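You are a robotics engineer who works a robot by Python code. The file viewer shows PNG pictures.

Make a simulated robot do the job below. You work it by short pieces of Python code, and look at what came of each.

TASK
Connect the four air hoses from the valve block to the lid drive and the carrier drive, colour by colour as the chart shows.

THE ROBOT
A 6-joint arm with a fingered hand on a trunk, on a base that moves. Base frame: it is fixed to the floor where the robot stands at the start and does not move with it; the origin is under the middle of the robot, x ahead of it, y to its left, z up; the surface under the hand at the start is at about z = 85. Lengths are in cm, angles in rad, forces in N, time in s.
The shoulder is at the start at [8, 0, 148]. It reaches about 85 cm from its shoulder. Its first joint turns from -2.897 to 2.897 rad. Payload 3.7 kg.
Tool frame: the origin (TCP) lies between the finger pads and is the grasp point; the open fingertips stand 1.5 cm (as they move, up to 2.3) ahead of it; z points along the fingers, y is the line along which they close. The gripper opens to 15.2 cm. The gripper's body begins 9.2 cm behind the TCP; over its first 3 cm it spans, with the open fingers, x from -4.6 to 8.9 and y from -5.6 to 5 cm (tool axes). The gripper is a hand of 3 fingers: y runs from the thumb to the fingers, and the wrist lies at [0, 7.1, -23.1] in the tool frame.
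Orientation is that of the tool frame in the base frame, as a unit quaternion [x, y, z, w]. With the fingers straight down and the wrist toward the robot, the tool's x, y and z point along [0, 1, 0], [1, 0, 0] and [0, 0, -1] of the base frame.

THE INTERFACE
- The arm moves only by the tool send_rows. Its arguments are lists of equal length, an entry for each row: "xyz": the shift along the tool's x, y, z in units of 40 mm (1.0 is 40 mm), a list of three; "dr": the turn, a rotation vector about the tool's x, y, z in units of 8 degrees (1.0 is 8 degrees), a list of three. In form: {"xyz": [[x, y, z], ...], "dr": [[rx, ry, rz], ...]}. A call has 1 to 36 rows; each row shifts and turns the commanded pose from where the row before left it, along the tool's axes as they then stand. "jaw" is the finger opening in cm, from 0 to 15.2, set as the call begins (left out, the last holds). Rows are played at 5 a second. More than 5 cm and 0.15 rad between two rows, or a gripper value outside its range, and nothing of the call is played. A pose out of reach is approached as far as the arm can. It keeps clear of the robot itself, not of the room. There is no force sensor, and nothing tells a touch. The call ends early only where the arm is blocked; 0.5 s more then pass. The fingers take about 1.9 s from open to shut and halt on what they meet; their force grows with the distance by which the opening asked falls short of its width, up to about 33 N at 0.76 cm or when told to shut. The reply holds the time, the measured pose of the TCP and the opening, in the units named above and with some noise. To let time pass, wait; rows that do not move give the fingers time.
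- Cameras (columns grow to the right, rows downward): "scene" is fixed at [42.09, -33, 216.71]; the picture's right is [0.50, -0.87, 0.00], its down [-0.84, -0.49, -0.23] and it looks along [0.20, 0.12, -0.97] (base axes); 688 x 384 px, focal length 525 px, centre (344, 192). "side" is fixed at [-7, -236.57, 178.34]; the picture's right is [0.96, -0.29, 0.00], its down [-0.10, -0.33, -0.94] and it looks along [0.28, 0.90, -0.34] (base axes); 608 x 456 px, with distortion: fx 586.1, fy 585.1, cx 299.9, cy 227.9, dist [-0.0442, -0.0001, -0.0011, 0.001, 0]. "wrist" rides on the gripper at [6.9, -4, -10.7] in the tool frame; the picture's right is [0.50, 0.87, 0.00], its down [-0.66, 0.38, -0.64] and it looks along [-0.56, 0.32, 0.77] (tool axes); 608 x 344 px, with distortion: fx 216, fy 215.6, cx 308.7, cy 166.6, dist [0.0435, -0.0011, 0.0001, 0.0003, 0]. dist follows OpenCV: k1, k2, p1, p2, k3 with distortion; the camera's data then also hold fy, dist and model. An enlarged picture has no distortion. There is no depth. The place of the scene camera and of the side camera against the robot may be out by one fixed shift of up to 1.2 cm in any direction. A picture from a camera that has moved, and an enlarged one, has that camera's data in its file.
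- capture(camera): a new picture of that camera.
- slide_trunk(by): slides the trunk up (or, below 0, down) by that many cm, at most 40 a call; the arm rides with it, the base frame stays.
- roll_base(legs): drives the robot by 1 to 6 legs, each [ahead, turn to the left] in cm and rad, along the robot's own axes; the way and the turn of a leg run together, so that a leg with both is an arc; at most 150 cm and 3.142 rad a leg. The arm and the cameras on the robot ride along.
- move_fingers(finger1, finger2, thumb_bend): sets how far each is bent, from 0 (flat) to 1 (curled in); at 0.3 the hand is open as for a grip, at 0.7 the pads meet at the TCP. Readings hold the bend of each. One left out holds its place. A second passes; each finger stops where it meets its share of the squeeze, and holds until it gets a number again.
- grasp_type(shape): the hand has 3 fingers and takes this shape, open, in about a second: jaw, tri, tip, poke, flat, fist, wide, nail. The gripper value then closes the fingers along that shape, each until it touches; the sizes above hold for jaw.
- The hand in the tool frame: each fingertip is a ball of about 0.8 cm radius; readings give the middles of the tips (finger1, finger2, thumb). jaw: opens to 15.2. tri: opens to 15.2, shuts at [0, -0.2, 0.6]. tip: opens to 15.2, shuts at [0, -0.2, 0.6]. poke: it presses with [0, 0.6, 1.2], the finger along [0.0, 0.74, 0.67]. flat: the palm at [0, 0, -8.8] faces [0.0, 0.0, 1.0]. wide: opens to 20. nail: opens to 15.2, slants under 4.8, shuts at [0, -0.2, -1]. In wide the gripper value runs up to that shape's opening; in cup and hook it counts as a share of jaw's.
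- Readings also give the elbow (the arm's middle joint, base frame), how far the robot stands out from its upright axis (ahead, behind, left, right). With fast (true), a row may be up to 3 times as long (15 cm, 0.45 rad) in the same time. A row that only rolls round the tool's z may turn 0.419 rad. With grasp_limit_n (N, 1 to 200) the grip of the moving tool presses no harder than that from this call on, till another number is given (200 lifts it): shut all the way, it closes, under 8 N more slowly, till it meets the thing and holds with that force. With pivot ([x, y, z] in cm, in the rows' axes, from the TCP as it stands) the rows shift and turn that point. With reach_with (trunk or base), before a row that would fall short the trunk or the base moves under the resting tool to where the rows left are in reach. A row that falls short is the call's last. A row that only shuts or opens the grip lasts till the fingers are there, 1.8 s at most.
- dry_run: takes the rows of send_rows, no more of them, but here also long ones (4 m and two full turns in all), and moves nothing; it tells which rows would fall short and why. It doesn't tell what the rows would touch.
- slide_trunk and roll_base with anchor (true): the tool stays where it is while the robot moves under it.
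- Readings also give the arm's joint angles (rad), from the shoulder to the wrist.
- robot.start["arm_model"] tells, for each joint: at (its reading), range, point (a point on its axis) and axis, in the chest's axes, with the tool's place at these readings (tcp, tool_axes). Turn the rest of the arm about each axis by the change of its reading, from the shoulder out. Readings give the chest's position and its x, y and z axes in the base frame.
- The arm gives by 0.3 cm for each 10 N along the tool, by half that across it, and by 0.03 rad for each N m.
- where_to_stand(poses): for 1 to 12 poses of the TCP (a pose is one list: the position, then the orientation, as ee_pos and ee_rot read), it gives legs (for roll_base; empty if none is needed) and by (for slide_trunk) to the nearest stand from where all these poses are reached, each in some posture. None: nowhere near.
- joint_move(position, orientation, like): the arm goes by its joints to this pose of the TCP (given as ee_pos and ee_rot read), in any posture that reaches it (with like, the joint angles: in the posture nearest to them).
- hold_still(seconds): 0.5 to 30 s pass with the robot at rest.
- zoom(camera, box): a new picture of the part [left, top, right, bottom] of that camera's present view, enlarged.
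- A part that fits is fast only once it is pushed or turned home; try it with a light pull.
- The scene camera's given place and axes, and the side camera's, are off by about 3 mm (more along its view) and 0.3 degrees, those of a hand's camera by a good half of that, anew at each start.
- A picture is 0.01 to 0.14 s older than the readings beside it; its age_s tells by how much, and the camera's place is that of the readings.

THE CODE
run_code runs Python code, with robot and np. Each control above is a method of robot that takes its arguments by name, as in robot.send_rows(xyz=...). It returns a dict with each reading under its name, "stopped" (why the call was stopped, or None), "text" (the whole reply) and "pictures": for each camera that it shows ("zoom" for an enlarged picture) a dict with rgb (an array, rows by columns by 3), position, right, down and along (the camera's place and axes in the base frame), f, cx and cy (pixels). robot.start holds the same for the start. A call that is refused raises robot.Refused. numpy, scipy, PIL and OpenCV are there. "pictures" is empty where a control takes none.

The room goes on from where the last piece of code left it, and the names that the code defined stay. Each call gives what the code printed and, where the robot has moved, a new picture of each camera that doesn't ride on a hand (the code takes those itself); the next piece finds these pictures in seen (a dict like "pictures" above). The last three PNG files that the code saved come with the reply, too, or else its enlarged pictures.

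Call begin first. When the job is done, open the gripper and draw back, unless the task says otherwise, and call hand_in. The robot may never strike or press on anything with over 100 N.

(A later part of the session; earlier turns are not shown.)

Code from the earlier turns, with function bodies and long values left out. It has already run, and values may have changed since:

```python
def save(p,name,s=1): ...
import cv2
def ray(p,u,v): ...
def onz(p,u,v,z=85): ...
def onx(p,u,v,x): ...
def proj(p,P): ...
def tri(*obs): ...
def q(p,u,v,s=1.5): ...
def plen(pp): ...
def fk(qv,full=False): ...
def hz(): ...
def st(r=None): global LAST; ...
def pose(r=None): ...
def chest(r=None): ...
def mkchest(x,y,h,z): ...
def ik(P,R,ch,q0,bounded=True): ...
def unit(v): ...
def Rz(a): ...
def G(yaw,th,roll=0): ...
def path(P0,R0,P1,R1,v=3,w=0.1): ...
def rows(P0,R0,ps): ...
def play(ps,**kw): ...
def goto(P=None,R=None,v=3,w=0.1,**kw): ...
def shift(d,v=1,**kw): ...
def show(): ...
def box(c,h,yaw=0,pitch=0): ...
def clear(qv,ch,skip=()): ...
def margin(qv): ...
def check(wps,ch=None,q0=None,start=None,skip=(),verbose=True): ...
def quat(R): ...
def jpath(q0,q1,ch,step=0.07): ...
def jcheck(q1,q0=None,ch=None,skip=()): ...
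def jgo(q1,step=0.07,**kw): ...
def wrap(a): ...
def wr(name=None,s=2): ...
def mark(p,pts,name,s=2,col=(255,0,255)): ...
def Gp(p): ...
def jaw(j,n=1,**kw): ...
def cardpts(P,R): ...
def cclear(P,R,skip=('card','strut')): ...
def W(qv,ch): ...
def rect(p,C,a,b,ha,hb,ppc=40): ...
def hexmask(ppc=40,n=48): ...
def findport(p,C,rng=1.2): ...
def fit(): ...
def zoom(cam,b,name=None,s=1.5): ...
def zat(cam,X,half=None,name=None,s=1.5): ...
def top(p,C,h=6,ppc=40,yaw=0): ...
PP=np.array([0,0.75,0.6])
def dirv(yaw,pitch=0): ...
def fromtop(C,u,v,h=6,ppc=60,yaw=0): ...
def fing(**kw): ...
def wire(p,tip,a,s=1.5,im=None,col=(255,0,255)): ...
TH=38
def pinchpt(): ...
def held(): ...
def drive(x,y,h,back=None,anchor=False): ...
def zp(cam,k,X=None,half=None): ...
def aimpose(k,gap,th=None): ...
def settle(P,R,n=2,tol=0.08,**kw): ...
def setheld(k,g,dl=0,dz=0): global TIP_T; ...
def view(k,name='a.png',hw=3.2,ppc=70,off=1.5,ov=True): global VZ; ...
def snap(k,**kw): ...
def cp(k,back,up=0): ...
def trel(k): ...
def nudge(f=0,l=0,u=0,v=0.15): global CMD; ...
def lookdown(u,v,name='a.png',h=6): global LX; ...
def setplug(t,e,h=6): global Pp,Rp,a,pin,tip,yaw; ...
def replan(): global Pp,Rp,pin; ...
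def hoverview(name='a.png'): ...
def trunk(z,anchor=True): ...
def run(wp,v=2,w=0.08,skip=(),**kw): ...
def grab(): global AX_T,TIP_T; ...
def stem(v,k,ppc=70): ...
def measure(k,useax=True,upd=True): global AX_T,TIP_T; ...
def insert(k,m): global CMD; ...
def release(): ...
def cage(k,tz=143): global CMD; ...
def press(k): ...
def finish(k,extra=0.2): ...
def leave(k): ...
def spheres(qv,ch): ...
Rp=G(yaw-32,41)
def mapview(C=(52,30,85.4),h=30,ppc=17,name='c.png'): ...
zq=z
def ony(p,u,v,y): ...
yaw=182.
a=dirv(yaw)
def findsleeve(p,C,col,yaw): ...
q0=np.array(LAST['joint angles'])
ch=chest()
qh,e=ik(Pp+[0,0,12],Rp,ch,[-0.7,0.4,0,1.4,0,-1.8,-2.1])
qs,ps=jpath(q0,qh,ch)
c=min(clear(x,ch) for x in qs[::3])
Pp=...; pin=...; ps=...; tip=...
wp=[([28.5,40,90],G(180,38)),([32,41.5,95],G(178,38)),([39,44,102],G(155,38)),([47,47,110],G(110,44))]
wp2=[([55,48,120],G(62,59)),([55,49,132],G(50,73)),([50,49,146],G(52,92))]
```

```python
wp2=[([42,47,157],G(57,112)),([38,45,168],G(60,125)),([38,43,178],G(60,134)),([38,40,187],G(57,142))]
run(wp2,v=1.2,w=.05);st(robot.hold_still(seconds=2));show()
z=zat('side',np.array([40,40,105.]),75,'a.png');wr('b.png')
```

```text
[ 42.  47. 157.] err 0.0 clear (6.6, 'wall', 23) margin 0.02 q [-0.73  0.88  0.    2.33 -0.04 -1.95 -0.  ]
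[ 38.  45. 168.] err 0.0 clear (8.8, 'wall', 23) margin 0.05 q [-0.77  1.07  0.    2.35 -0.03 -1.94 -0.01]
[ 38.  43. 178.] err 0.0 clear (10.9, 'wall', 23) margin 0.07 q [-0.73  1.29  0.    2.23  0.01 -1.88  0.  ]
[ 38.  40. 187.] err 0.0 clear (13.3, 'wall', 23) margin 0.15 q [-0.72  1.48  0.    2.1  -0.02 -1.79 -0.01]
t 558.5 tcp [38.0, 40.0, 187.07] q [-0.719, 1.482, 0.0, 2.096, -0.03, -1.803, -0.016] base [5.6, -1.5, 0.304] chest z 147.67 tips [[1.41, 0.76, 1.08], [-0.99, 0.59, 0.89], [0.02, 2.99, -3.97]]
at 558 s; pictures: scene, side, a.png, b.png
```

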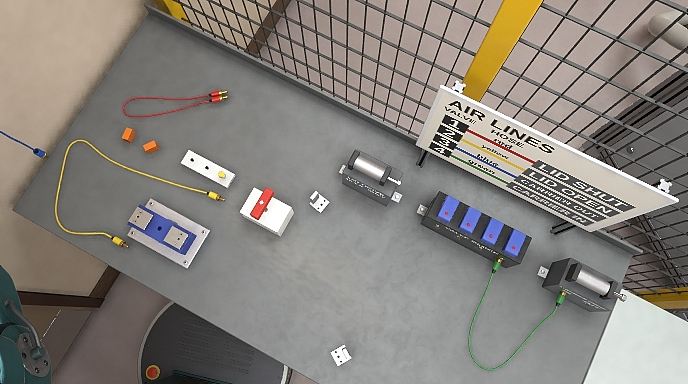

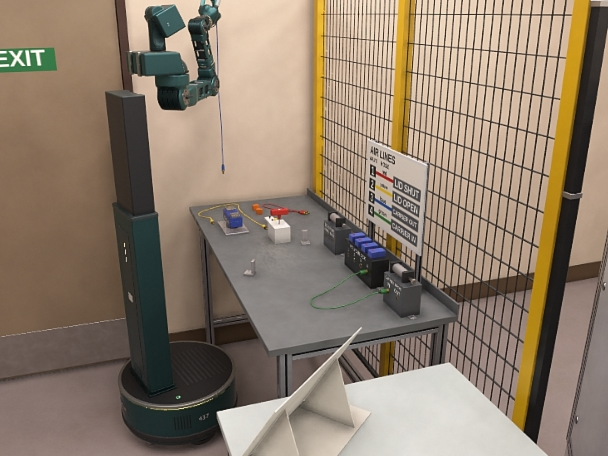

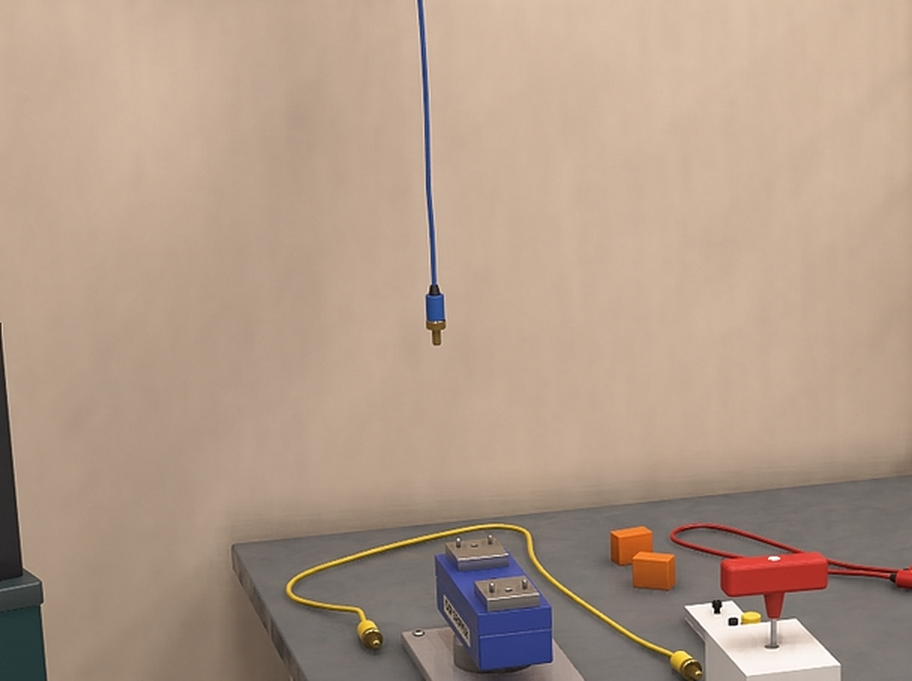

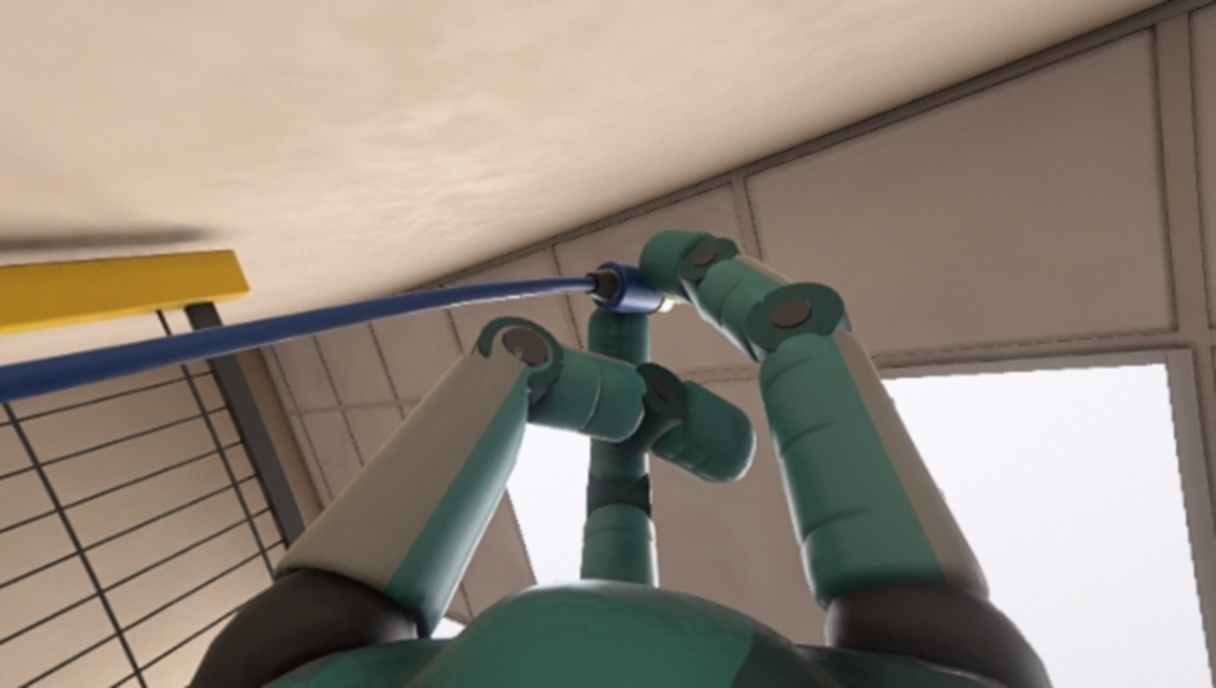

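```python
q1=np.array(LAST['joint angles']);q1[0]=-0.0
jgo(q1,step=0.025);show()
h=LAST['robot x, y, heading'][2]
r=st(robot.roll_base(legs=[[-8,0]]))
x,y,h=LAST['robot x, y, heading'];an=np.arctan2(-58-y,-19-x)
r=st(robot.roll_base(legs=[[0,float(wrap(an-h))]],anchor=True));print(r['stopped']);show()
```

```text
t 564.8 tcp [57.5, 13.97, 186.98] q [0.0, 1.478, 0.0, 2.108, -0.031, -1.812, -0.007] base [5.6, -1.5, 0.304] chest z 147.67 tips [[1.41, 0.76, 1.08], [-0.99, 0.59, 0.89], [0.02, 2.99, -3.97]]
None
t 582.2 tcp [49.31, 13.22, 186.75] q [-2.079, 1.443, 0.0, 1.714, -0.236, -1.375, -0.003] base [-1.85, -4.14, -1.541] chest z 147.5 tips [[1.41, 0.76, 1.08], [-1.03, 0.63, 0.82], [0.02, 2.99, -3.97]]
at 582 s; pictures: scene, side
```

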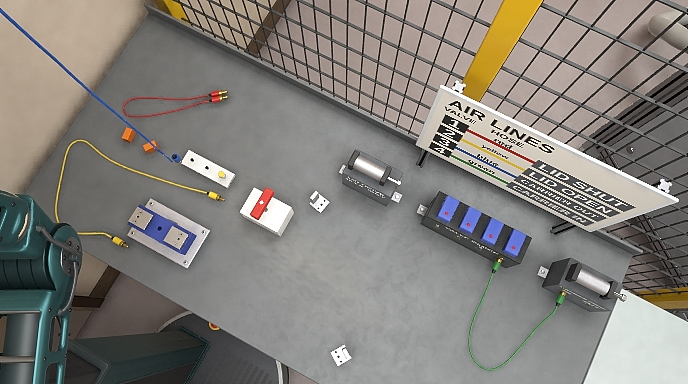

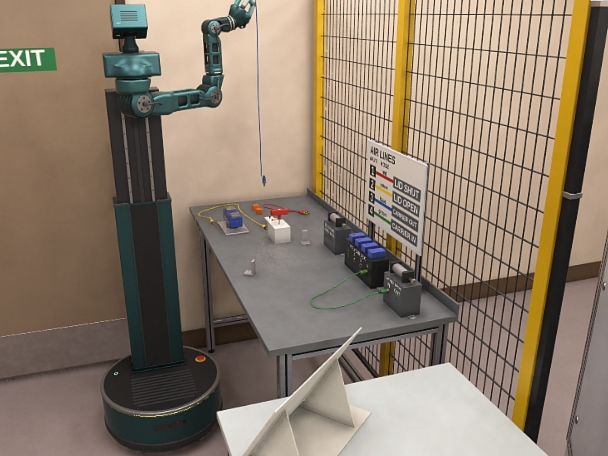

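```python
x,y,h=LAST['robot x, y, heading'];an=np.arctan2(-58-y,-19-x)
r=st(robot.roll_base(legs=[[0,float(wrap(an-h))]]));show()
x,y,h=LAST['robot x, y, heading'];an=np.arctan2(-58-y,-19-x);dd=np.hypot(-58-y,-19-x)
r=st(robot.roll_base(legs=[[float(dd),float(2*wrap(an-h))]]));print(r['stopped']);show()
```

```text
t 587.2 tcp [52.18, -4.68, 186.83] q [-2.077, 1.443, 0.0, 1.712, -0.236, -1.374, -0.003] base [-2.16, -3.76, -1.87] chest z 147.5 tips [[1.41, 0.76, 1.08], [-1.03, 0.63, 0.82], [0.02, 2.99, -3.97]]
None
t 590.7 tcp [35.33, -58.09, 186.74] q [-2.077, 1.443, 0.0, 1.712, -0.236, -1.374, -0.003] base [-18.56, -57.28, -1.871] chest z 147.71 tips [[1.41, 0.76, 1.08], [-1.03, 0.63, 0.82], [0.02, 2.99, -3.97]]
at 591 s; pictures: scene, side
```

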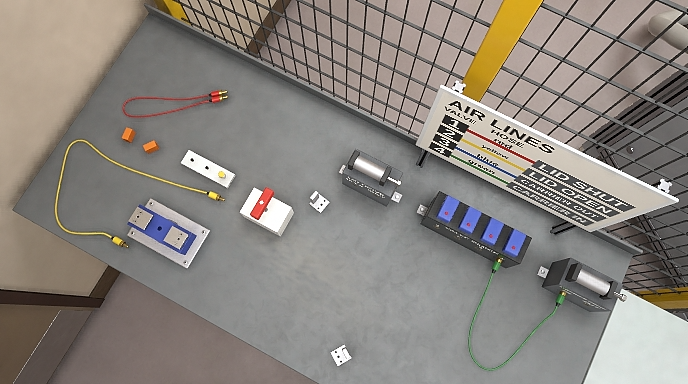

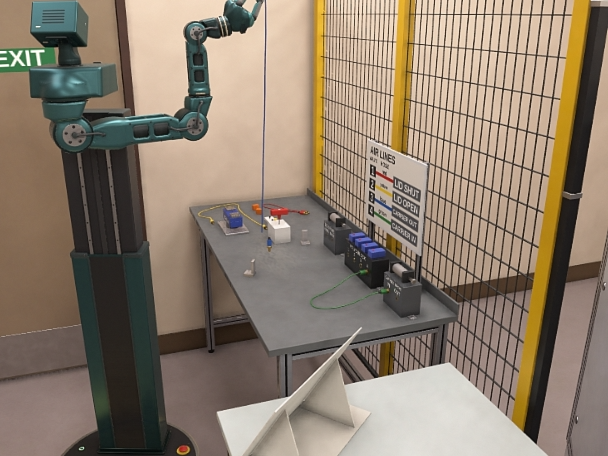

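```python
def turnto(hd):
    for i in range(3):
        e=wrap(np.radians(hd)-LAST['robot x, y, heading'][2])
        if abs(e)<0.06: break
        r=st(robot.roll_base(legs=[[0,float(e)]],anchor=True));print(r['stopped'],r['robot x, y, heading'])
turnto(0);show()
def radial(Ps,th0=None,ch=None,q0=None,dyaw=None,mm=0.08):
    "poses for the points Ps with the hand pointing away from the shoulder and the least pitch that the wrist allows"
    ch=ch or chest();sh=ch[0]+ch[1]@[8,0,0];qv=np.array(q0 or LAST['joint angles']);out=[]
    for i,P in enumerate(Ps):
        P=np.array(P,float);az=np.degrees(np.arctan2(*(P-sh)[1::-1]))+(dyaw[i] if dyaw else 0)
        for th in range(38,150,4):
            q1,e=ik(P,G(az,th),ch,[qv[0],.8,0,1.6,0,-1.7,0])
            if e<.01 and margin(q1)>=mm: break
        else: print('none for',P);return None
        qv=q1;out.append((P,G(az,th)));print(P,round(az),th,q1)
    return out
wp=radial([[46,-48,180],[55,-42,173],[55,-42,166],[50,-44,158],[42,-50,150],[38,-62,136],[42,-78,120]])
```

```text
None [-18.8, -57.5, 0.028]
t 609.8 tcp [35.3, -56.75, 186.92] q [0.003, 1.477, 0.0, 2.11, -0.021, -1.808, -0.012] base [-18.8, -57.5, 0.028] chest z 147.61 tips [[1.41, 0.76, 1.08], [-1.03, 0.63, 0.82], [0.02, 2.99, -3.97]]
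[ 46. -48. 180.] 9 118 [-0.14  1.51  0.    1.78 -0.   -1.93 -0.  ]
[ 55. -42. 173.] 13 94 [-0.21  1.66  0.    1.21 -0.   -1.93 -0.  ]
[ 55. -42. 166.] 13 98 [-0.21  1.4   0.    1.51 -0.   -1.89 -0.  ]
[ 50. -44. 158.] 12 106 [-0.19  1.03  0.    1.98 -0.   -1.85 -0.  ]
[ 42. -50. 150.] 8 110 [-0.12  0.66  0.    2.41 -0.   -1.85 -0.  ]
[ 38. -62. 136.] -5 106 [ 0.12  0.19  0.    2.48 -0.   -1.52 -0.  ]
[ 42. -78. 120.] -21 70 [ 0.4   0.41  0.    1.98 -0.   -1.87  0.  ]
at 610 s; pictures: scene, side
```

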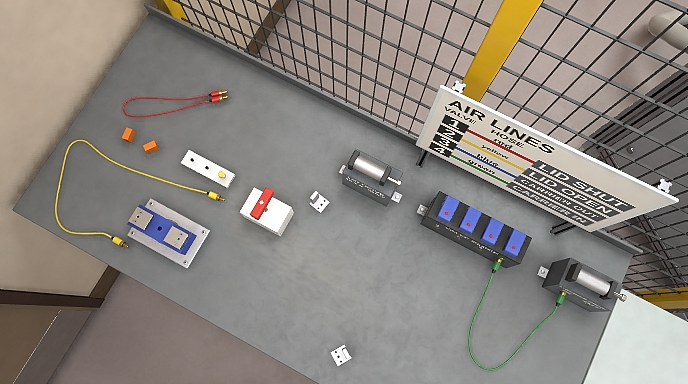

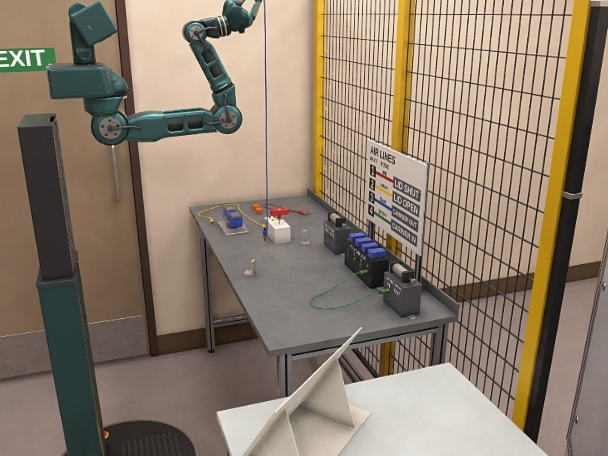

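```python
wp=[([46,-48,181],G(9,120)),([56,-42,174],G(13,100)),([56,-42,169],G(13,100))]
run(wp,v=1.0,w=.04);st(robot.hold_still(seconds=2))
wp=[([55,-42,165],G(13,100)),([50,-44,158],G(12,107)),([42,-50,150],G(8,112))]
run(wp,v=1.0,w=.04);show()
z=zat('side',np.array([50,-48,95.]),80,'a.png')
```

```text
[ 46. -48. 181.] err 0.0 clear (50.0, 'fence', 24) margin 0.12 q [-0.15  1.51  0.    1.77 -0.01 -1.89 -0.  ]
[ 56. -42. 174.] err 0.0 clear (39.4, 'fence', 24) margin 0.12 q [-0.2   1.62  0.    1.24 -0.   -1.81 -0.  ]
[ 56. -42. 169.] err 0.0 clear (39.4, 'fence', 24) margin 0.18 q [-0.2   1.47  0.    1.41 -0.   -1.83 -0.  ]
[ 55. -42. 165.] err 0.0 clear (39.9, 'fence', 24) margin 0.15 q [-0.21  1.34  0.    1.57 -0.01 -1.86  0.  ]
[ 50. -44. 158.] err 0.0 clear (39.2, 'br1', 6) margin 0.14 q [-0.2   1.01  0.    1.99 -0.01 -1.83  0.  ]
[ 42. -50. 150.] err 0.0 clear (33.9, 'br1', 6) margin 0.16 q [-0.12  0.63  0.    2.41 -0.   -1.78  0.  ]
off by [-0.22  0.24 -0.06] 0.5
t 632.8 tcp [42.24, -50.04, 149.98] q [-0.115, 0.63, 0.0, 2.4, -0.007, -1.768, -0.003] base [-18.8, -57.5, 0.028] chest z 147.71 tips [[1.41, 0.76, 1.08], [-1.03, 0.63, 0.82], [0.02, 2.99, -3.97]]
at 633 s; pictures: scene, side, a.png
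```

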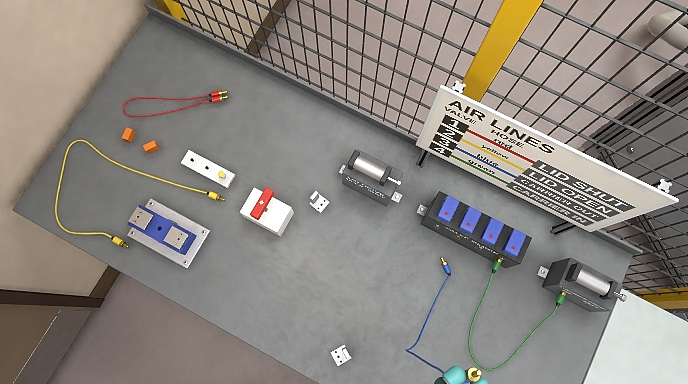

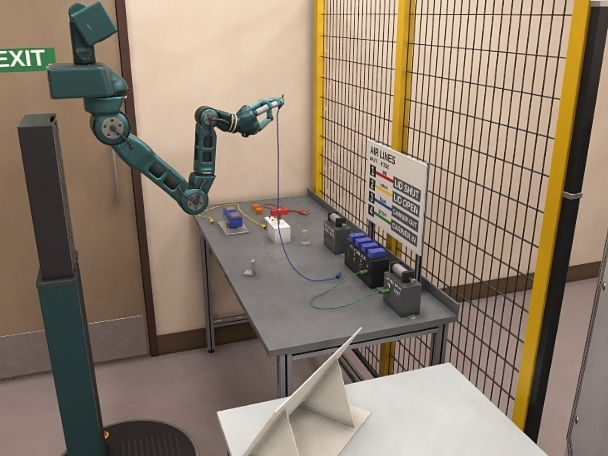

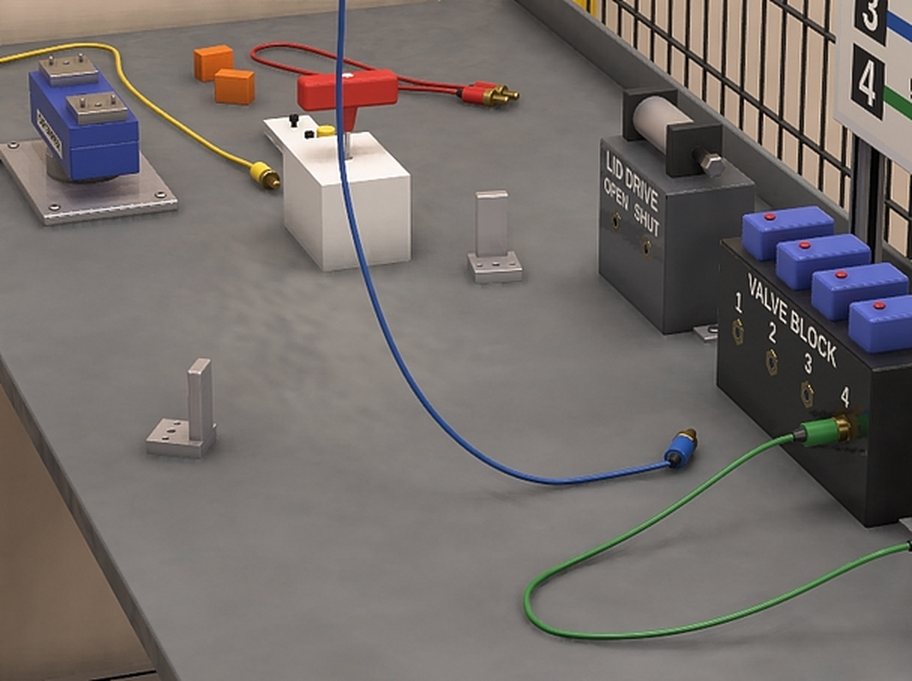

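```python
wp=[([38,-62,138],G(-5,108)),([39,-74,126],G(-19,84)),([43,-82,116],G(-24,66))]
run(wp,v=1.3,w=.05);show()
```

```text
[ 38. -62. 138.] err 0.0 clear (33.0, 'table', 6) margin 0.06 q [ 0.12  0.22  0.    2.5   0.01 -1.53 -0.  ]
[ 39. -74. 126.] err 0.0 clear (33.0, 'pcard', 30) margin 0.09 q [ 0.34  0.27  0.    2.27 -0.01 -1.78  0.01]
[ 43. -82. 116.] err 0.0 clear (21.4, 'pcard', 24) margin 0.22 q [ 0.46  0.45  0.    1.78  0.01 -1.78 -0.01]
t 645.8 tcp [42.8, -81.91, 116.0] q [0.463, 0.445, 0.0, 1.789, 0.014, -1.778, -0.014] base [-18.8, -57.5, 0.028] chest z 147.74 tips [[1.41, 0.76, 1.08], [-1.03, 0.63, 0.82], [0.02, 2.99, -3.97]]
at 646 s; pictures: scene, side
```

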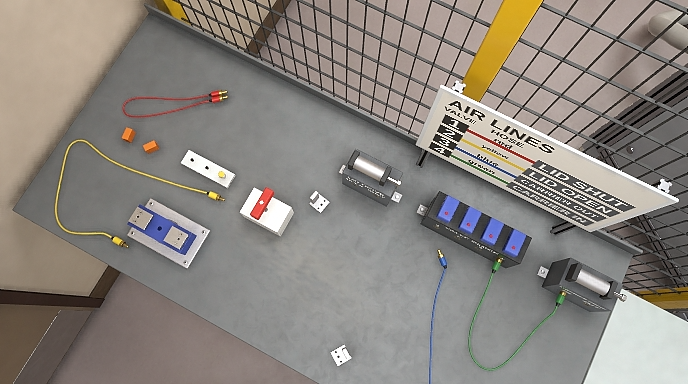

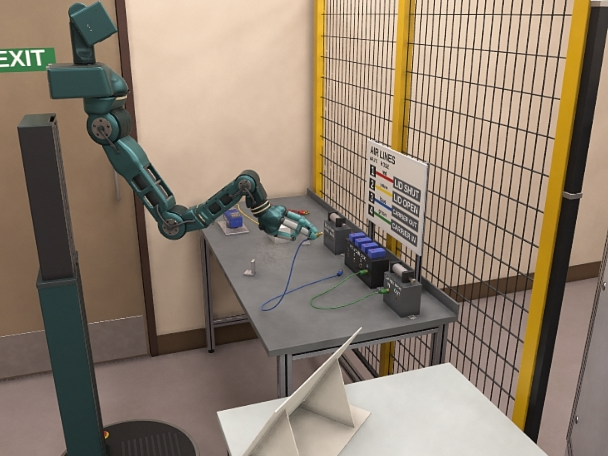

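```python
st(robot.roll_base(legs=[[10,-0.03]]));show()
run([([55,-83,103],G(-10,46))],v=1.3,w=.05)
x,y,h=LAST['robot x, y, heading']
r=st(robot.roll_base(legs=[[float(10-x),float(-h-0.1)]],anchor=True));print(r['stopped']);show()
trunk(145)
Pa,Ra=aimpose('CO',2.0)
if run([(Pa+[-3,0,3],Ra),(Pa,Ra)],v=1.3,w=.05):
    settle(Pa,Ra,v=1);show();view('CO');measure('CO',upd=False)
```

```text
t 647.6 tcp [52.29, -83.52, 115.95] q [0.463, 0.445, 0.0, 1.789, 0.014, -1.778, -0.014] base [-8.48, -57.51, -0.002] chest z 147.65 tips [[1.41, 0.76, 1.08], [-1.03, 0.63, 0.82], [0.02, 2.99, -3.97]]
[ 55. -83. 103.] err 0.0 clear (15.4, 'pcard', 21) margin 0.24 q [ 0.49  0.65  0.    1.1   0.03 -1.66 -0.31]
None
t 655.6 tcp [54.77, -82.94, 103.11] q [0.602, 0.162, 0.0, 1.915, 0.059, -1.99, -0.506] base [9.83, -58.67, -0.101] chest z 147.64 tips [[1.41, 0.76, 1.08], [-1.03, 0.63, 0.82], [0.02, 2.99, -3.97]]
trunk None 147.11
[ 63.67 -81.8   93.89] err 0.0 clear (7.9, 'table', 23) margin 0.05 q [ 0.45  0.43  0.    1.24 -0.02 -1.69 -0.59]
[ 66.67 -81.8   90.89] err 0.0 clear (4.9, 'table', 23) margin 0.41 q [ 0.41  0.54  0.    0.92 -0.02 -1.49 -0.56]
t 663.5 tcp [66.77, -81.85, 90.84] q [0.415, 0.55, 0.0, 0.906, -0.017, -1.484, -0.557] base [9.83, -58.67, -0.101] chest z 147.12 tips [[0.72, 0.4, 0.85], [-0.42, 0.36, 0.59], [-0.04, 2.89, -4.14]]
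Traceback (most recent call last):
  File "code85", line 8, in <module>
    settle(Pa,Ra,v=1);show();view('CO');measure('CO',upd=False)
                                        ~~~~~~~^^^^^^^^^^^^^^^^
  File "code60", line 22, in measure
    v=VZ[cam+'r'];xe,c,L=stem(v,k)
                         ~~~~^^^^^
  File "code60", line 9, in stem
    ys,xs=np.nonzero(m&(stt[lab,4]>300));i=np.argmin((xs-u0)**2+(ys-v0)**2);mm=lab==lab[ys[i],xs[i]]
                                           ~~~~~~~~~^^^^^^^^^^^^^^^^^^^^^^^
ValueError: attempt to get argmin of an empty sequence
at 664 s; pictures: scene, side, a.png
```

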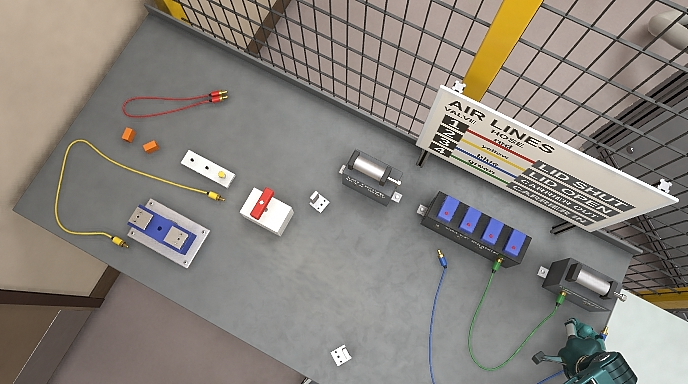

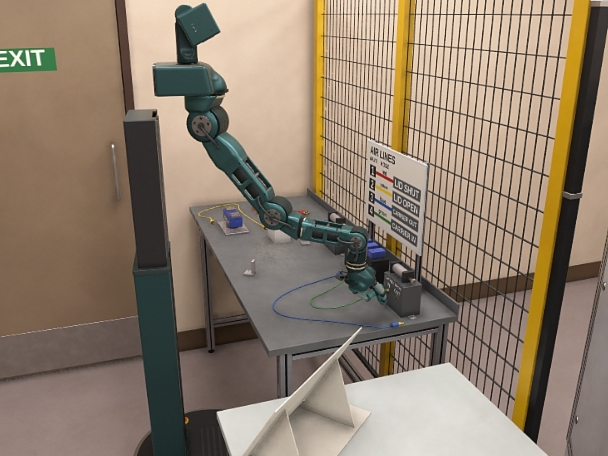

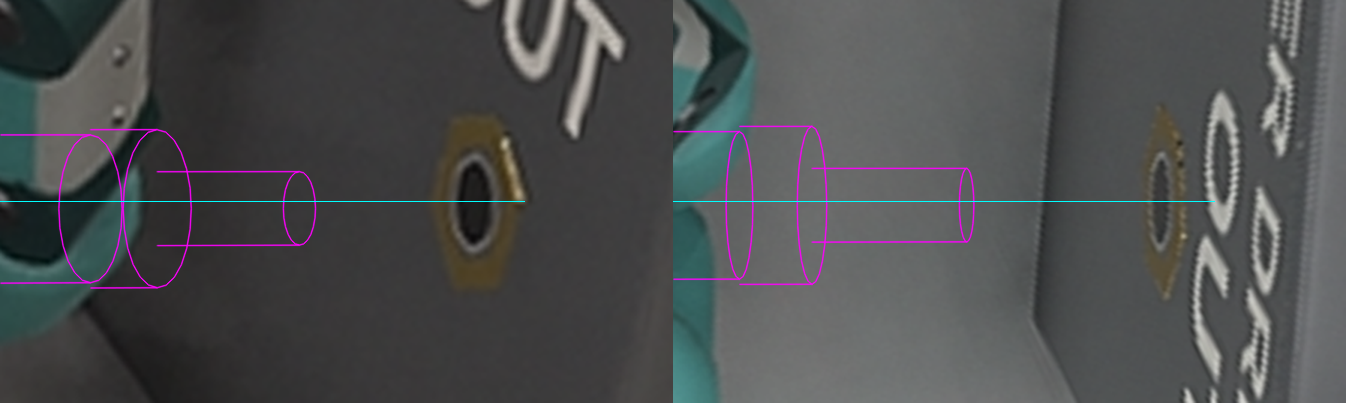

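```python
z=zat('side',np.array([62,-86,86.]),45,'a.png')
LX=np.array([67,-86.5,85.75]);z=zat('scene',LX);save(top(z,LX,6,60),'b.png')
```

```text
at 664 s; pictures: a.png, b.png
```

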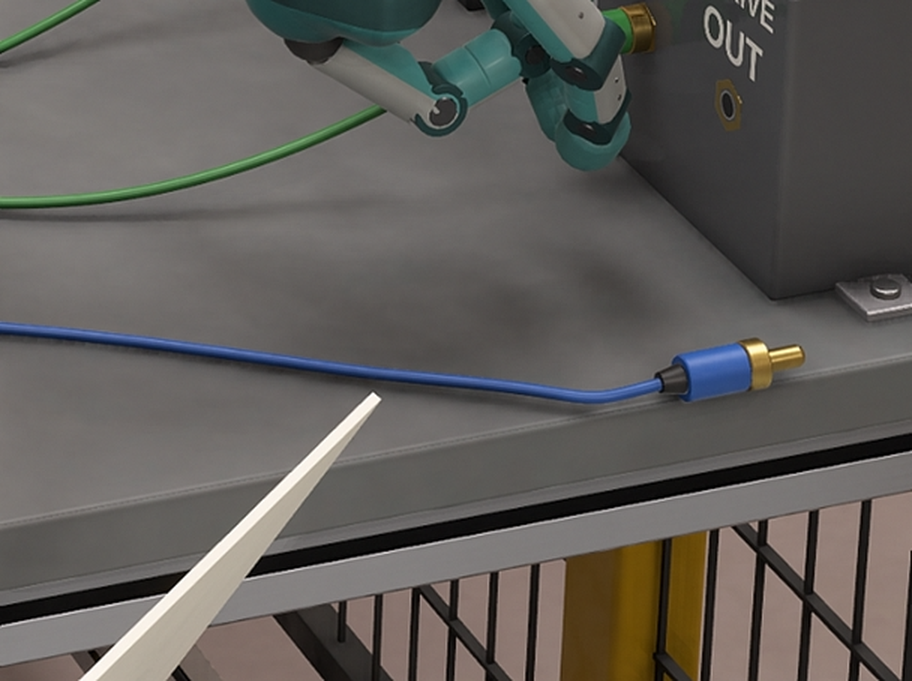

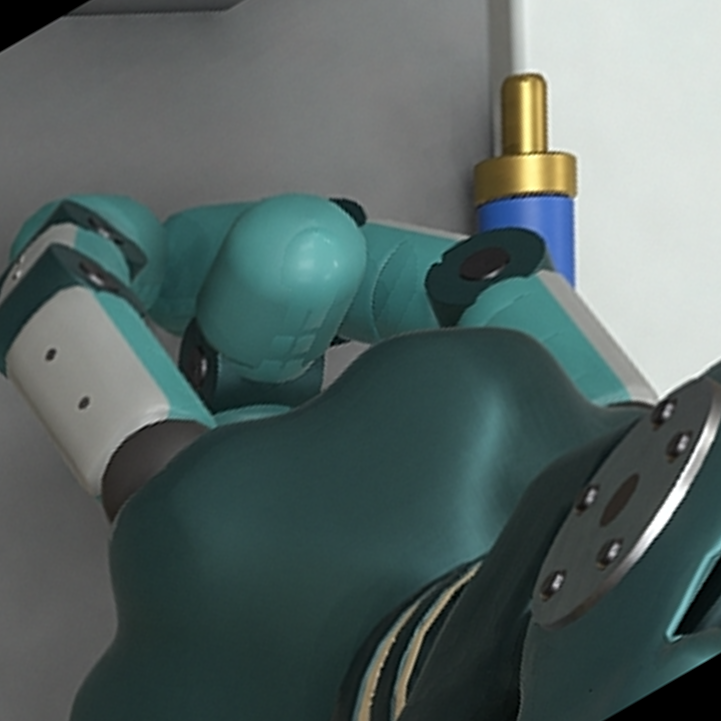

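```python
setplug((524,74),(526.5,374))
tip0=tip.copy();Pp=Pp+[0,0.25,0]
shift([-2,0,3],v=1.5)
fing(finger1=0.59,finger2=0.59)
trunk(140)
if run([(Pp+[-1,0,7],Rp),(Pp+[0,0,2.5],Rp)],v=1.5): show();hoverview()
```

```text
tip [ 71.77 -89.23  85.75] yaw 0.5 len 5.0
bend [0.59, 0.59, 1.0] [[2.49, 1.48, 0.61], [-2.52, 1.46, 0.69], [0.01, 2.89, -4.0]]
trunk None 139.98
[ 66.51 -89.02  92.76] err 0.0 clear (5.2, 'car', 23) margin 0.14 q [ 0.54  0.66  0.    1.06 -0.02 -1.74 -0.65]
[ 67.51 -89.02  88.26] err 0.0 clear (3.1, 'table', 23) margin 0.37 q [ 0.53  0.72  0.    0.77 -0.02 -1.51 -0.63]
t 671.5 tcp [67.3, -88.97, 88.29] q [0.522, 0.709, 0.0, 0.784, -0.03, -1.52, -0.628] base [9.83, -58.67, -0.101] chest z 139.99 tips [[2.49, 1.48, 0.61], [-2.52, 1.46, 0.69], [0.01, 2.89, -4.0]]
at 671 s; pictures: scene, side, a.png
```

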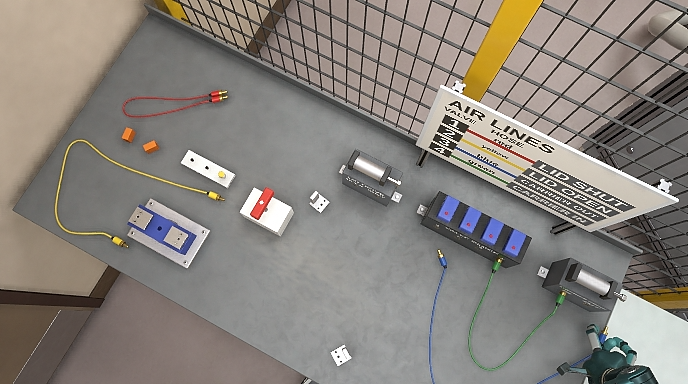

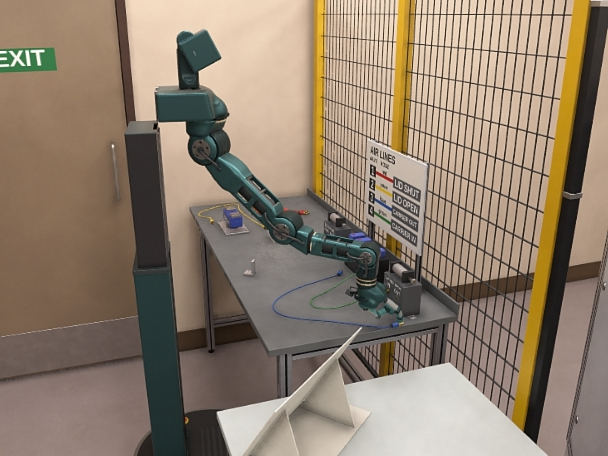

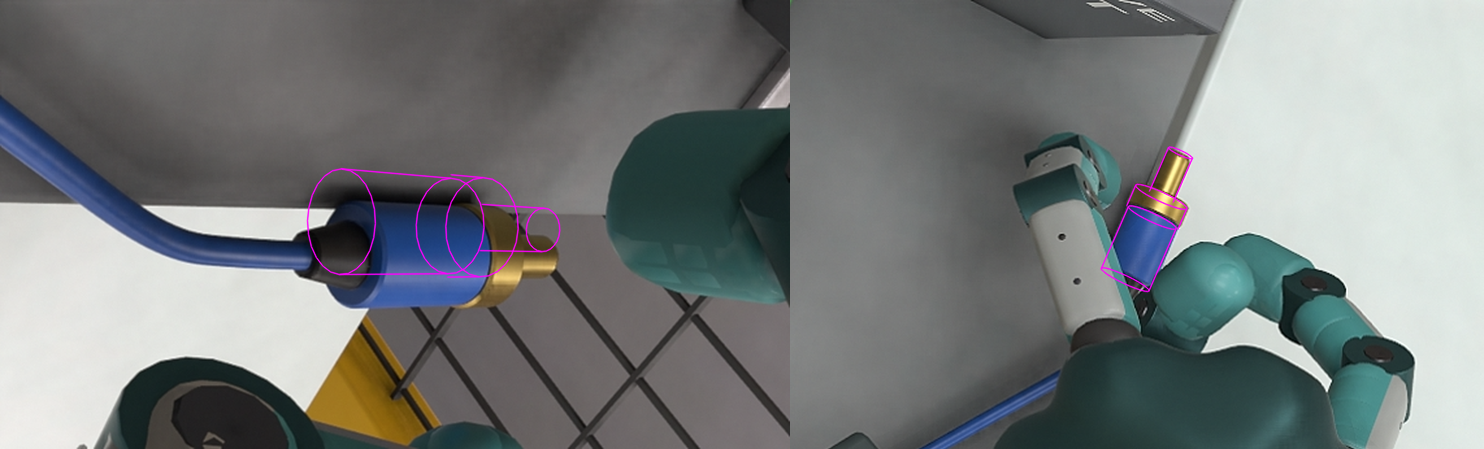

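```python
z=zat('wrist',pin,80)
Xr=onz(*q(z,362,255,1.3),85.75);Xt=onz(*q(z,541,258,1.3),85.75);print(Xr,Xt,tip-4.3*a,tip)
dy=((Xr-(tip-4.3*a))[1]+(Xt-tip)[1])/2;print(dy)
tip=tip+[0,np.clip(dy,-.6,0)*0.9,0];replan();Pp=Pp+[0,0.2,0]
goto(Pp+[0,0,2],Rp,v=1)
grab()
shift([-1,3,2],v=1);st();show()
z=zat('wrist',pinchpt(),80);z2=zat('scene',pinchpt());save(np.hstack([wire(z,*held(),1.3),wire(z2,*held(),1.3)[:449,100:]]),'a.png')
```

```text
[ 68.23 -89.87  85.75] [ 72.28 -89.86  85.75] [ 67.47 -89.27  85.75] [ 71.77 -89.23  85.75]
-0.6123056515942835
bend [0.62, 0.7, 1.0] [[1.75, 1.02, 1.18], [-0.7, 0.42, 0.74], [0.01, 2.89, -4.0]]
pinch [ 68.76 -89.35  86.  ] want [ 68.47 -89.8   85.75]
[[1.77, 1.03, 1.15], [-0.76, 0.38, 0.62]]
off by [-0.11  0.29  0.  ] 0.0
t 679.1 tcp [66.48, -86.53, 90.37] q [0.499, 0.604, 0.0, 1.065, -0.017, -1.696, -0.614] base [9.83, -58.67, -0.101] chest z 139.99 tips [[1.77, 1.03, 1.15], [-0.76, 0.38, 0.62], [0.01, 2.89, -4.0]]
at 679 s; pictures: scene, side, a.png
```

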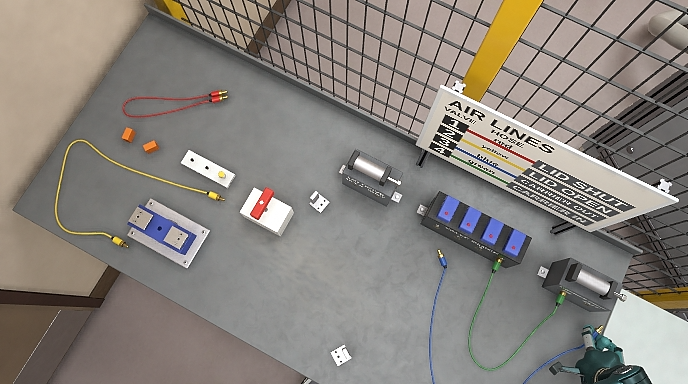

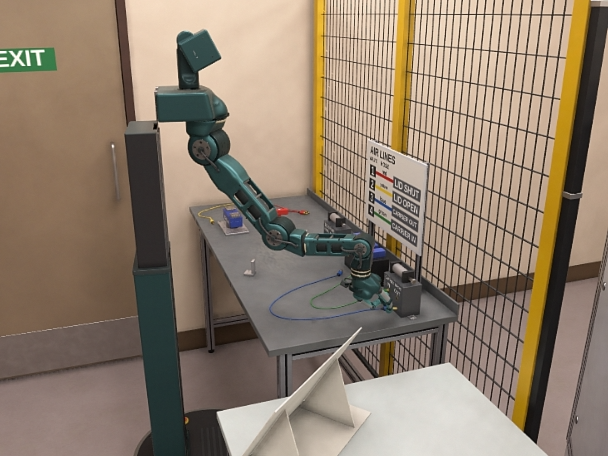

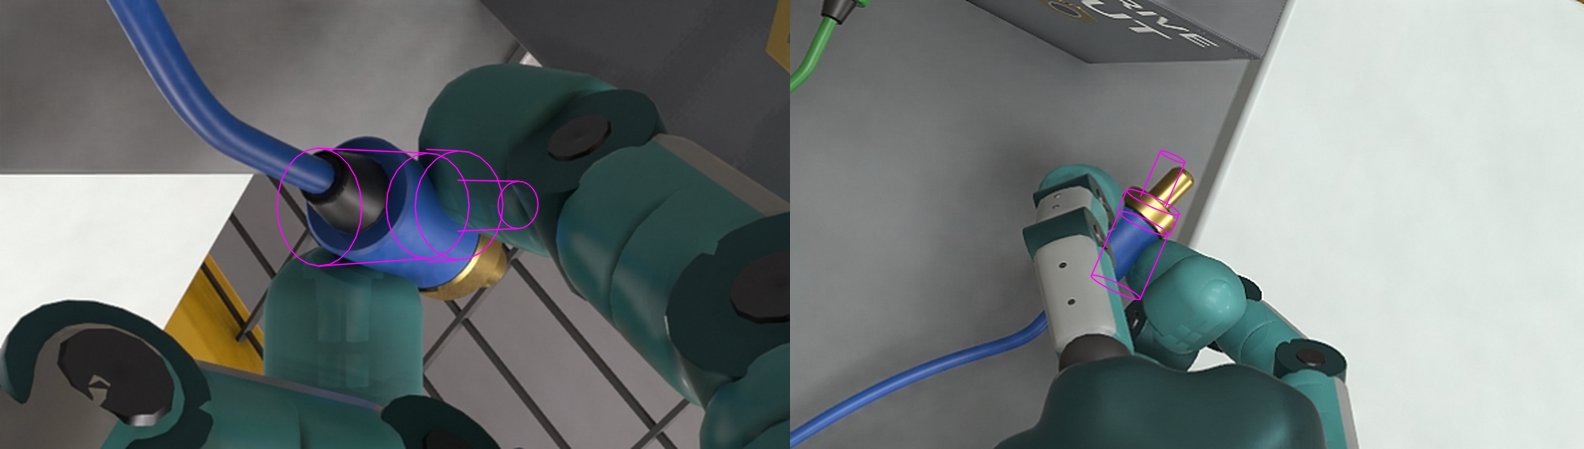

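```python
run([([62,-83,88.5],G(18,TH)),([62,-83,86.1],G(18,TH))],v=1,skip=('table',))
fing(finger1=0.59,finger2=0.59)
shift([0,0,2.5],v=1);st()
goto([58,-72,95],G(18,TH),v=2);st()
LX=np.array([63,-82.5,85.75]);z=zat('scene',LX);save(top(z,LX,6,60),'b.png')
```

```text
[ 62.  -83.   88.5] err 0.0 clear (6.8, 'car', 23) margin 0.28 q [ 0.53  0.46  0.    1.25 -0.03 -1.73 -0.95]
[ 62.  -83.   86.1] err 0.0 clear (10.1, 'car', 23) margin 0.37 q [ 0.53  0.46  0.    1.15 -0.03 -1.63 -0.95]
bend [0.59, 0.59, 1.0] [[2.51, 1.37, 0.67], [-2.52, 1.52, 0.57], [0.01, 2.89, -4.0]]
off by [ 1.33 -3.17 -1.99] 0.4
at 688 s; pictures: scene, side, b.png
```

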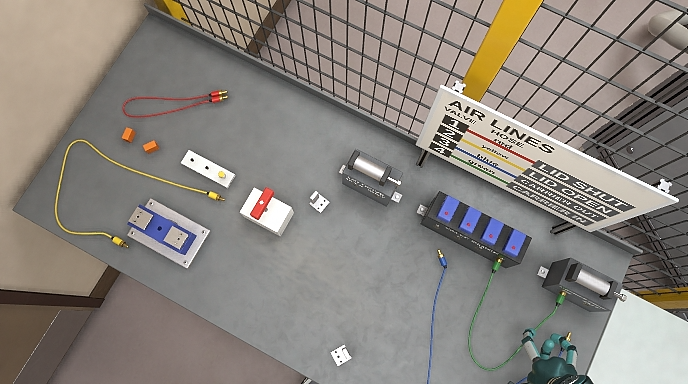

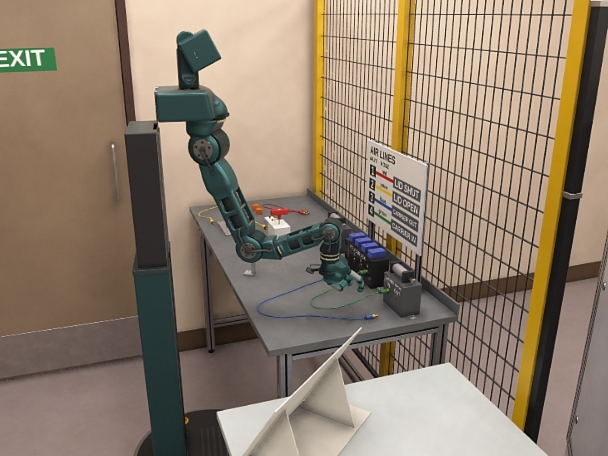

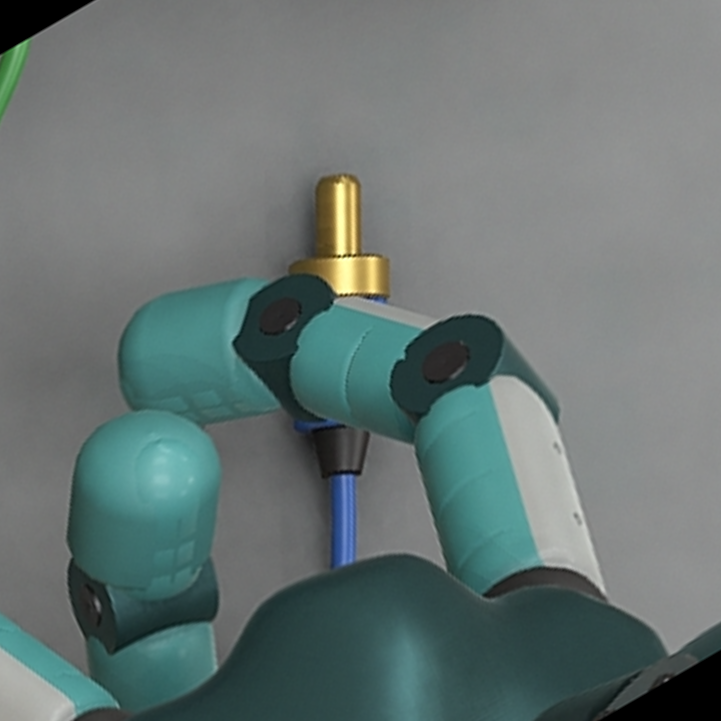

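```python
setplug((338,175),(342,474));tip=tip+[0,-.4,0];replan()
trunk(143)
if run([(Pp+[0,0,5],Rp),(Pp+[0,0,2.2],Rp)],v=1.5):
    w=wr();X=findsleeve(w,pin,'blue',yaw);print(X-(tip-3.25*a));hoverview()
```

```text
tip [ 66.08 -82.13  85.75] yaw 0.8 len 4.98
trunk None 142.81
[ 61.82 -82.59  90.76] err 0.0 clear (5.5, 'table', 23) margin 0.15 q [ 0.48  0.38  0.    1.35 -0.02 -1.76 -0.6 ]
[ 61.82 -82.59  87.96] err 0.0 clear (2.7, 'table', 23) margin 0.35 q [ 0.48  0.39  0.    1.24 -0.02 -1.66 -0.6 ]
[ 0.8 -0.1  0. ]
at 692 s; pictures: scene, side, a.png
```

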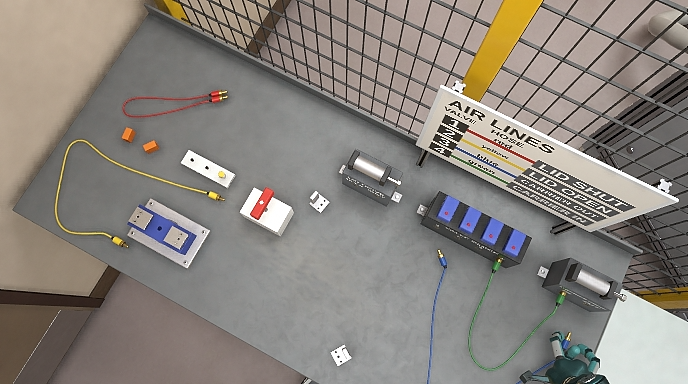

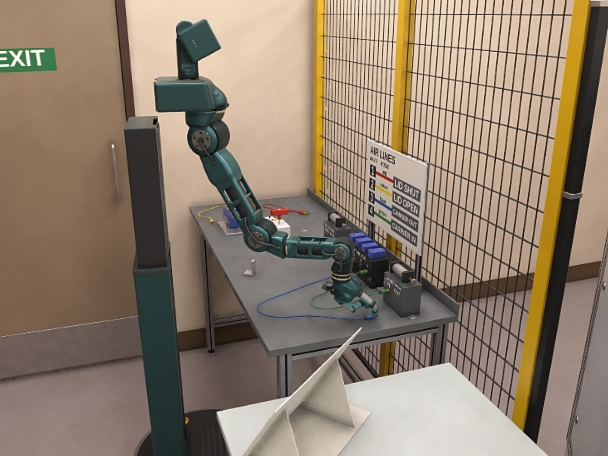

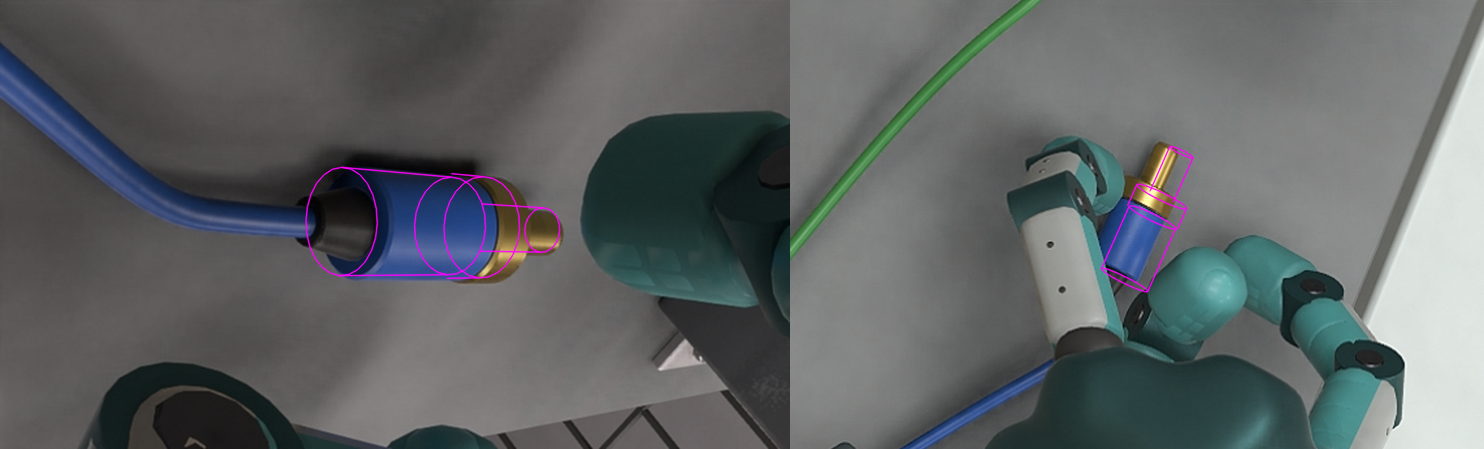

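```python
def approach(k,via=()):
    Pa,Ra=aimpose(k,2.0)
    if not run(list(via)+[(Pa,Ra)],v=1.3,w=.06): return None
    print(LAST['fingertips'][:2]);view(k,'b.png');measure(k)
    Pa,Ra=aimpose(k,1.0);goto(Pa,Ra,v=0.5,w=.03);st()
    view(k,'a.png',ov=False);return measure(k,useax=False)
grab()
m=approach('CO')
```

```text
bend [0.64, 0.65, 1.0] [[1.41, 0.87, 1.13], [-1.17, 0.7, 1.1], [0.01, 2.89, -4.0]]
pinch [ 63.12 -82.3   85.94] want [ 62.78 -82.58  85.75]
[[1.35, 0.81, 1.18], [-1.17, 0.7, 1.1]]
[ 66.67 -81.82  91.1 ] err 0.0 clear (3.7, 'table', 24) margin 0.33 q [ 0.42  0.51  0.    1.15 -0.01 -1.67 -0.56]
[[1.35, 0.81, 1.18], [-1.17, 0.7, 1.1]]
side len 0.5 slope -1.0; scene len 1.0 slope -0.0; tip [-2.26  0.12 -0.05] [0.01, 0.01] yaw,pitch [0.35 0.86]
side len 0.44 slope 0.0; scene len 1.0 slope 0.5; tip [-0.87  0.08 -0.02] [0.02, 0.02] yaw,pitch [-0.38  0.22]
at 701 s; pictures: scene, side, b.png, a.png
```

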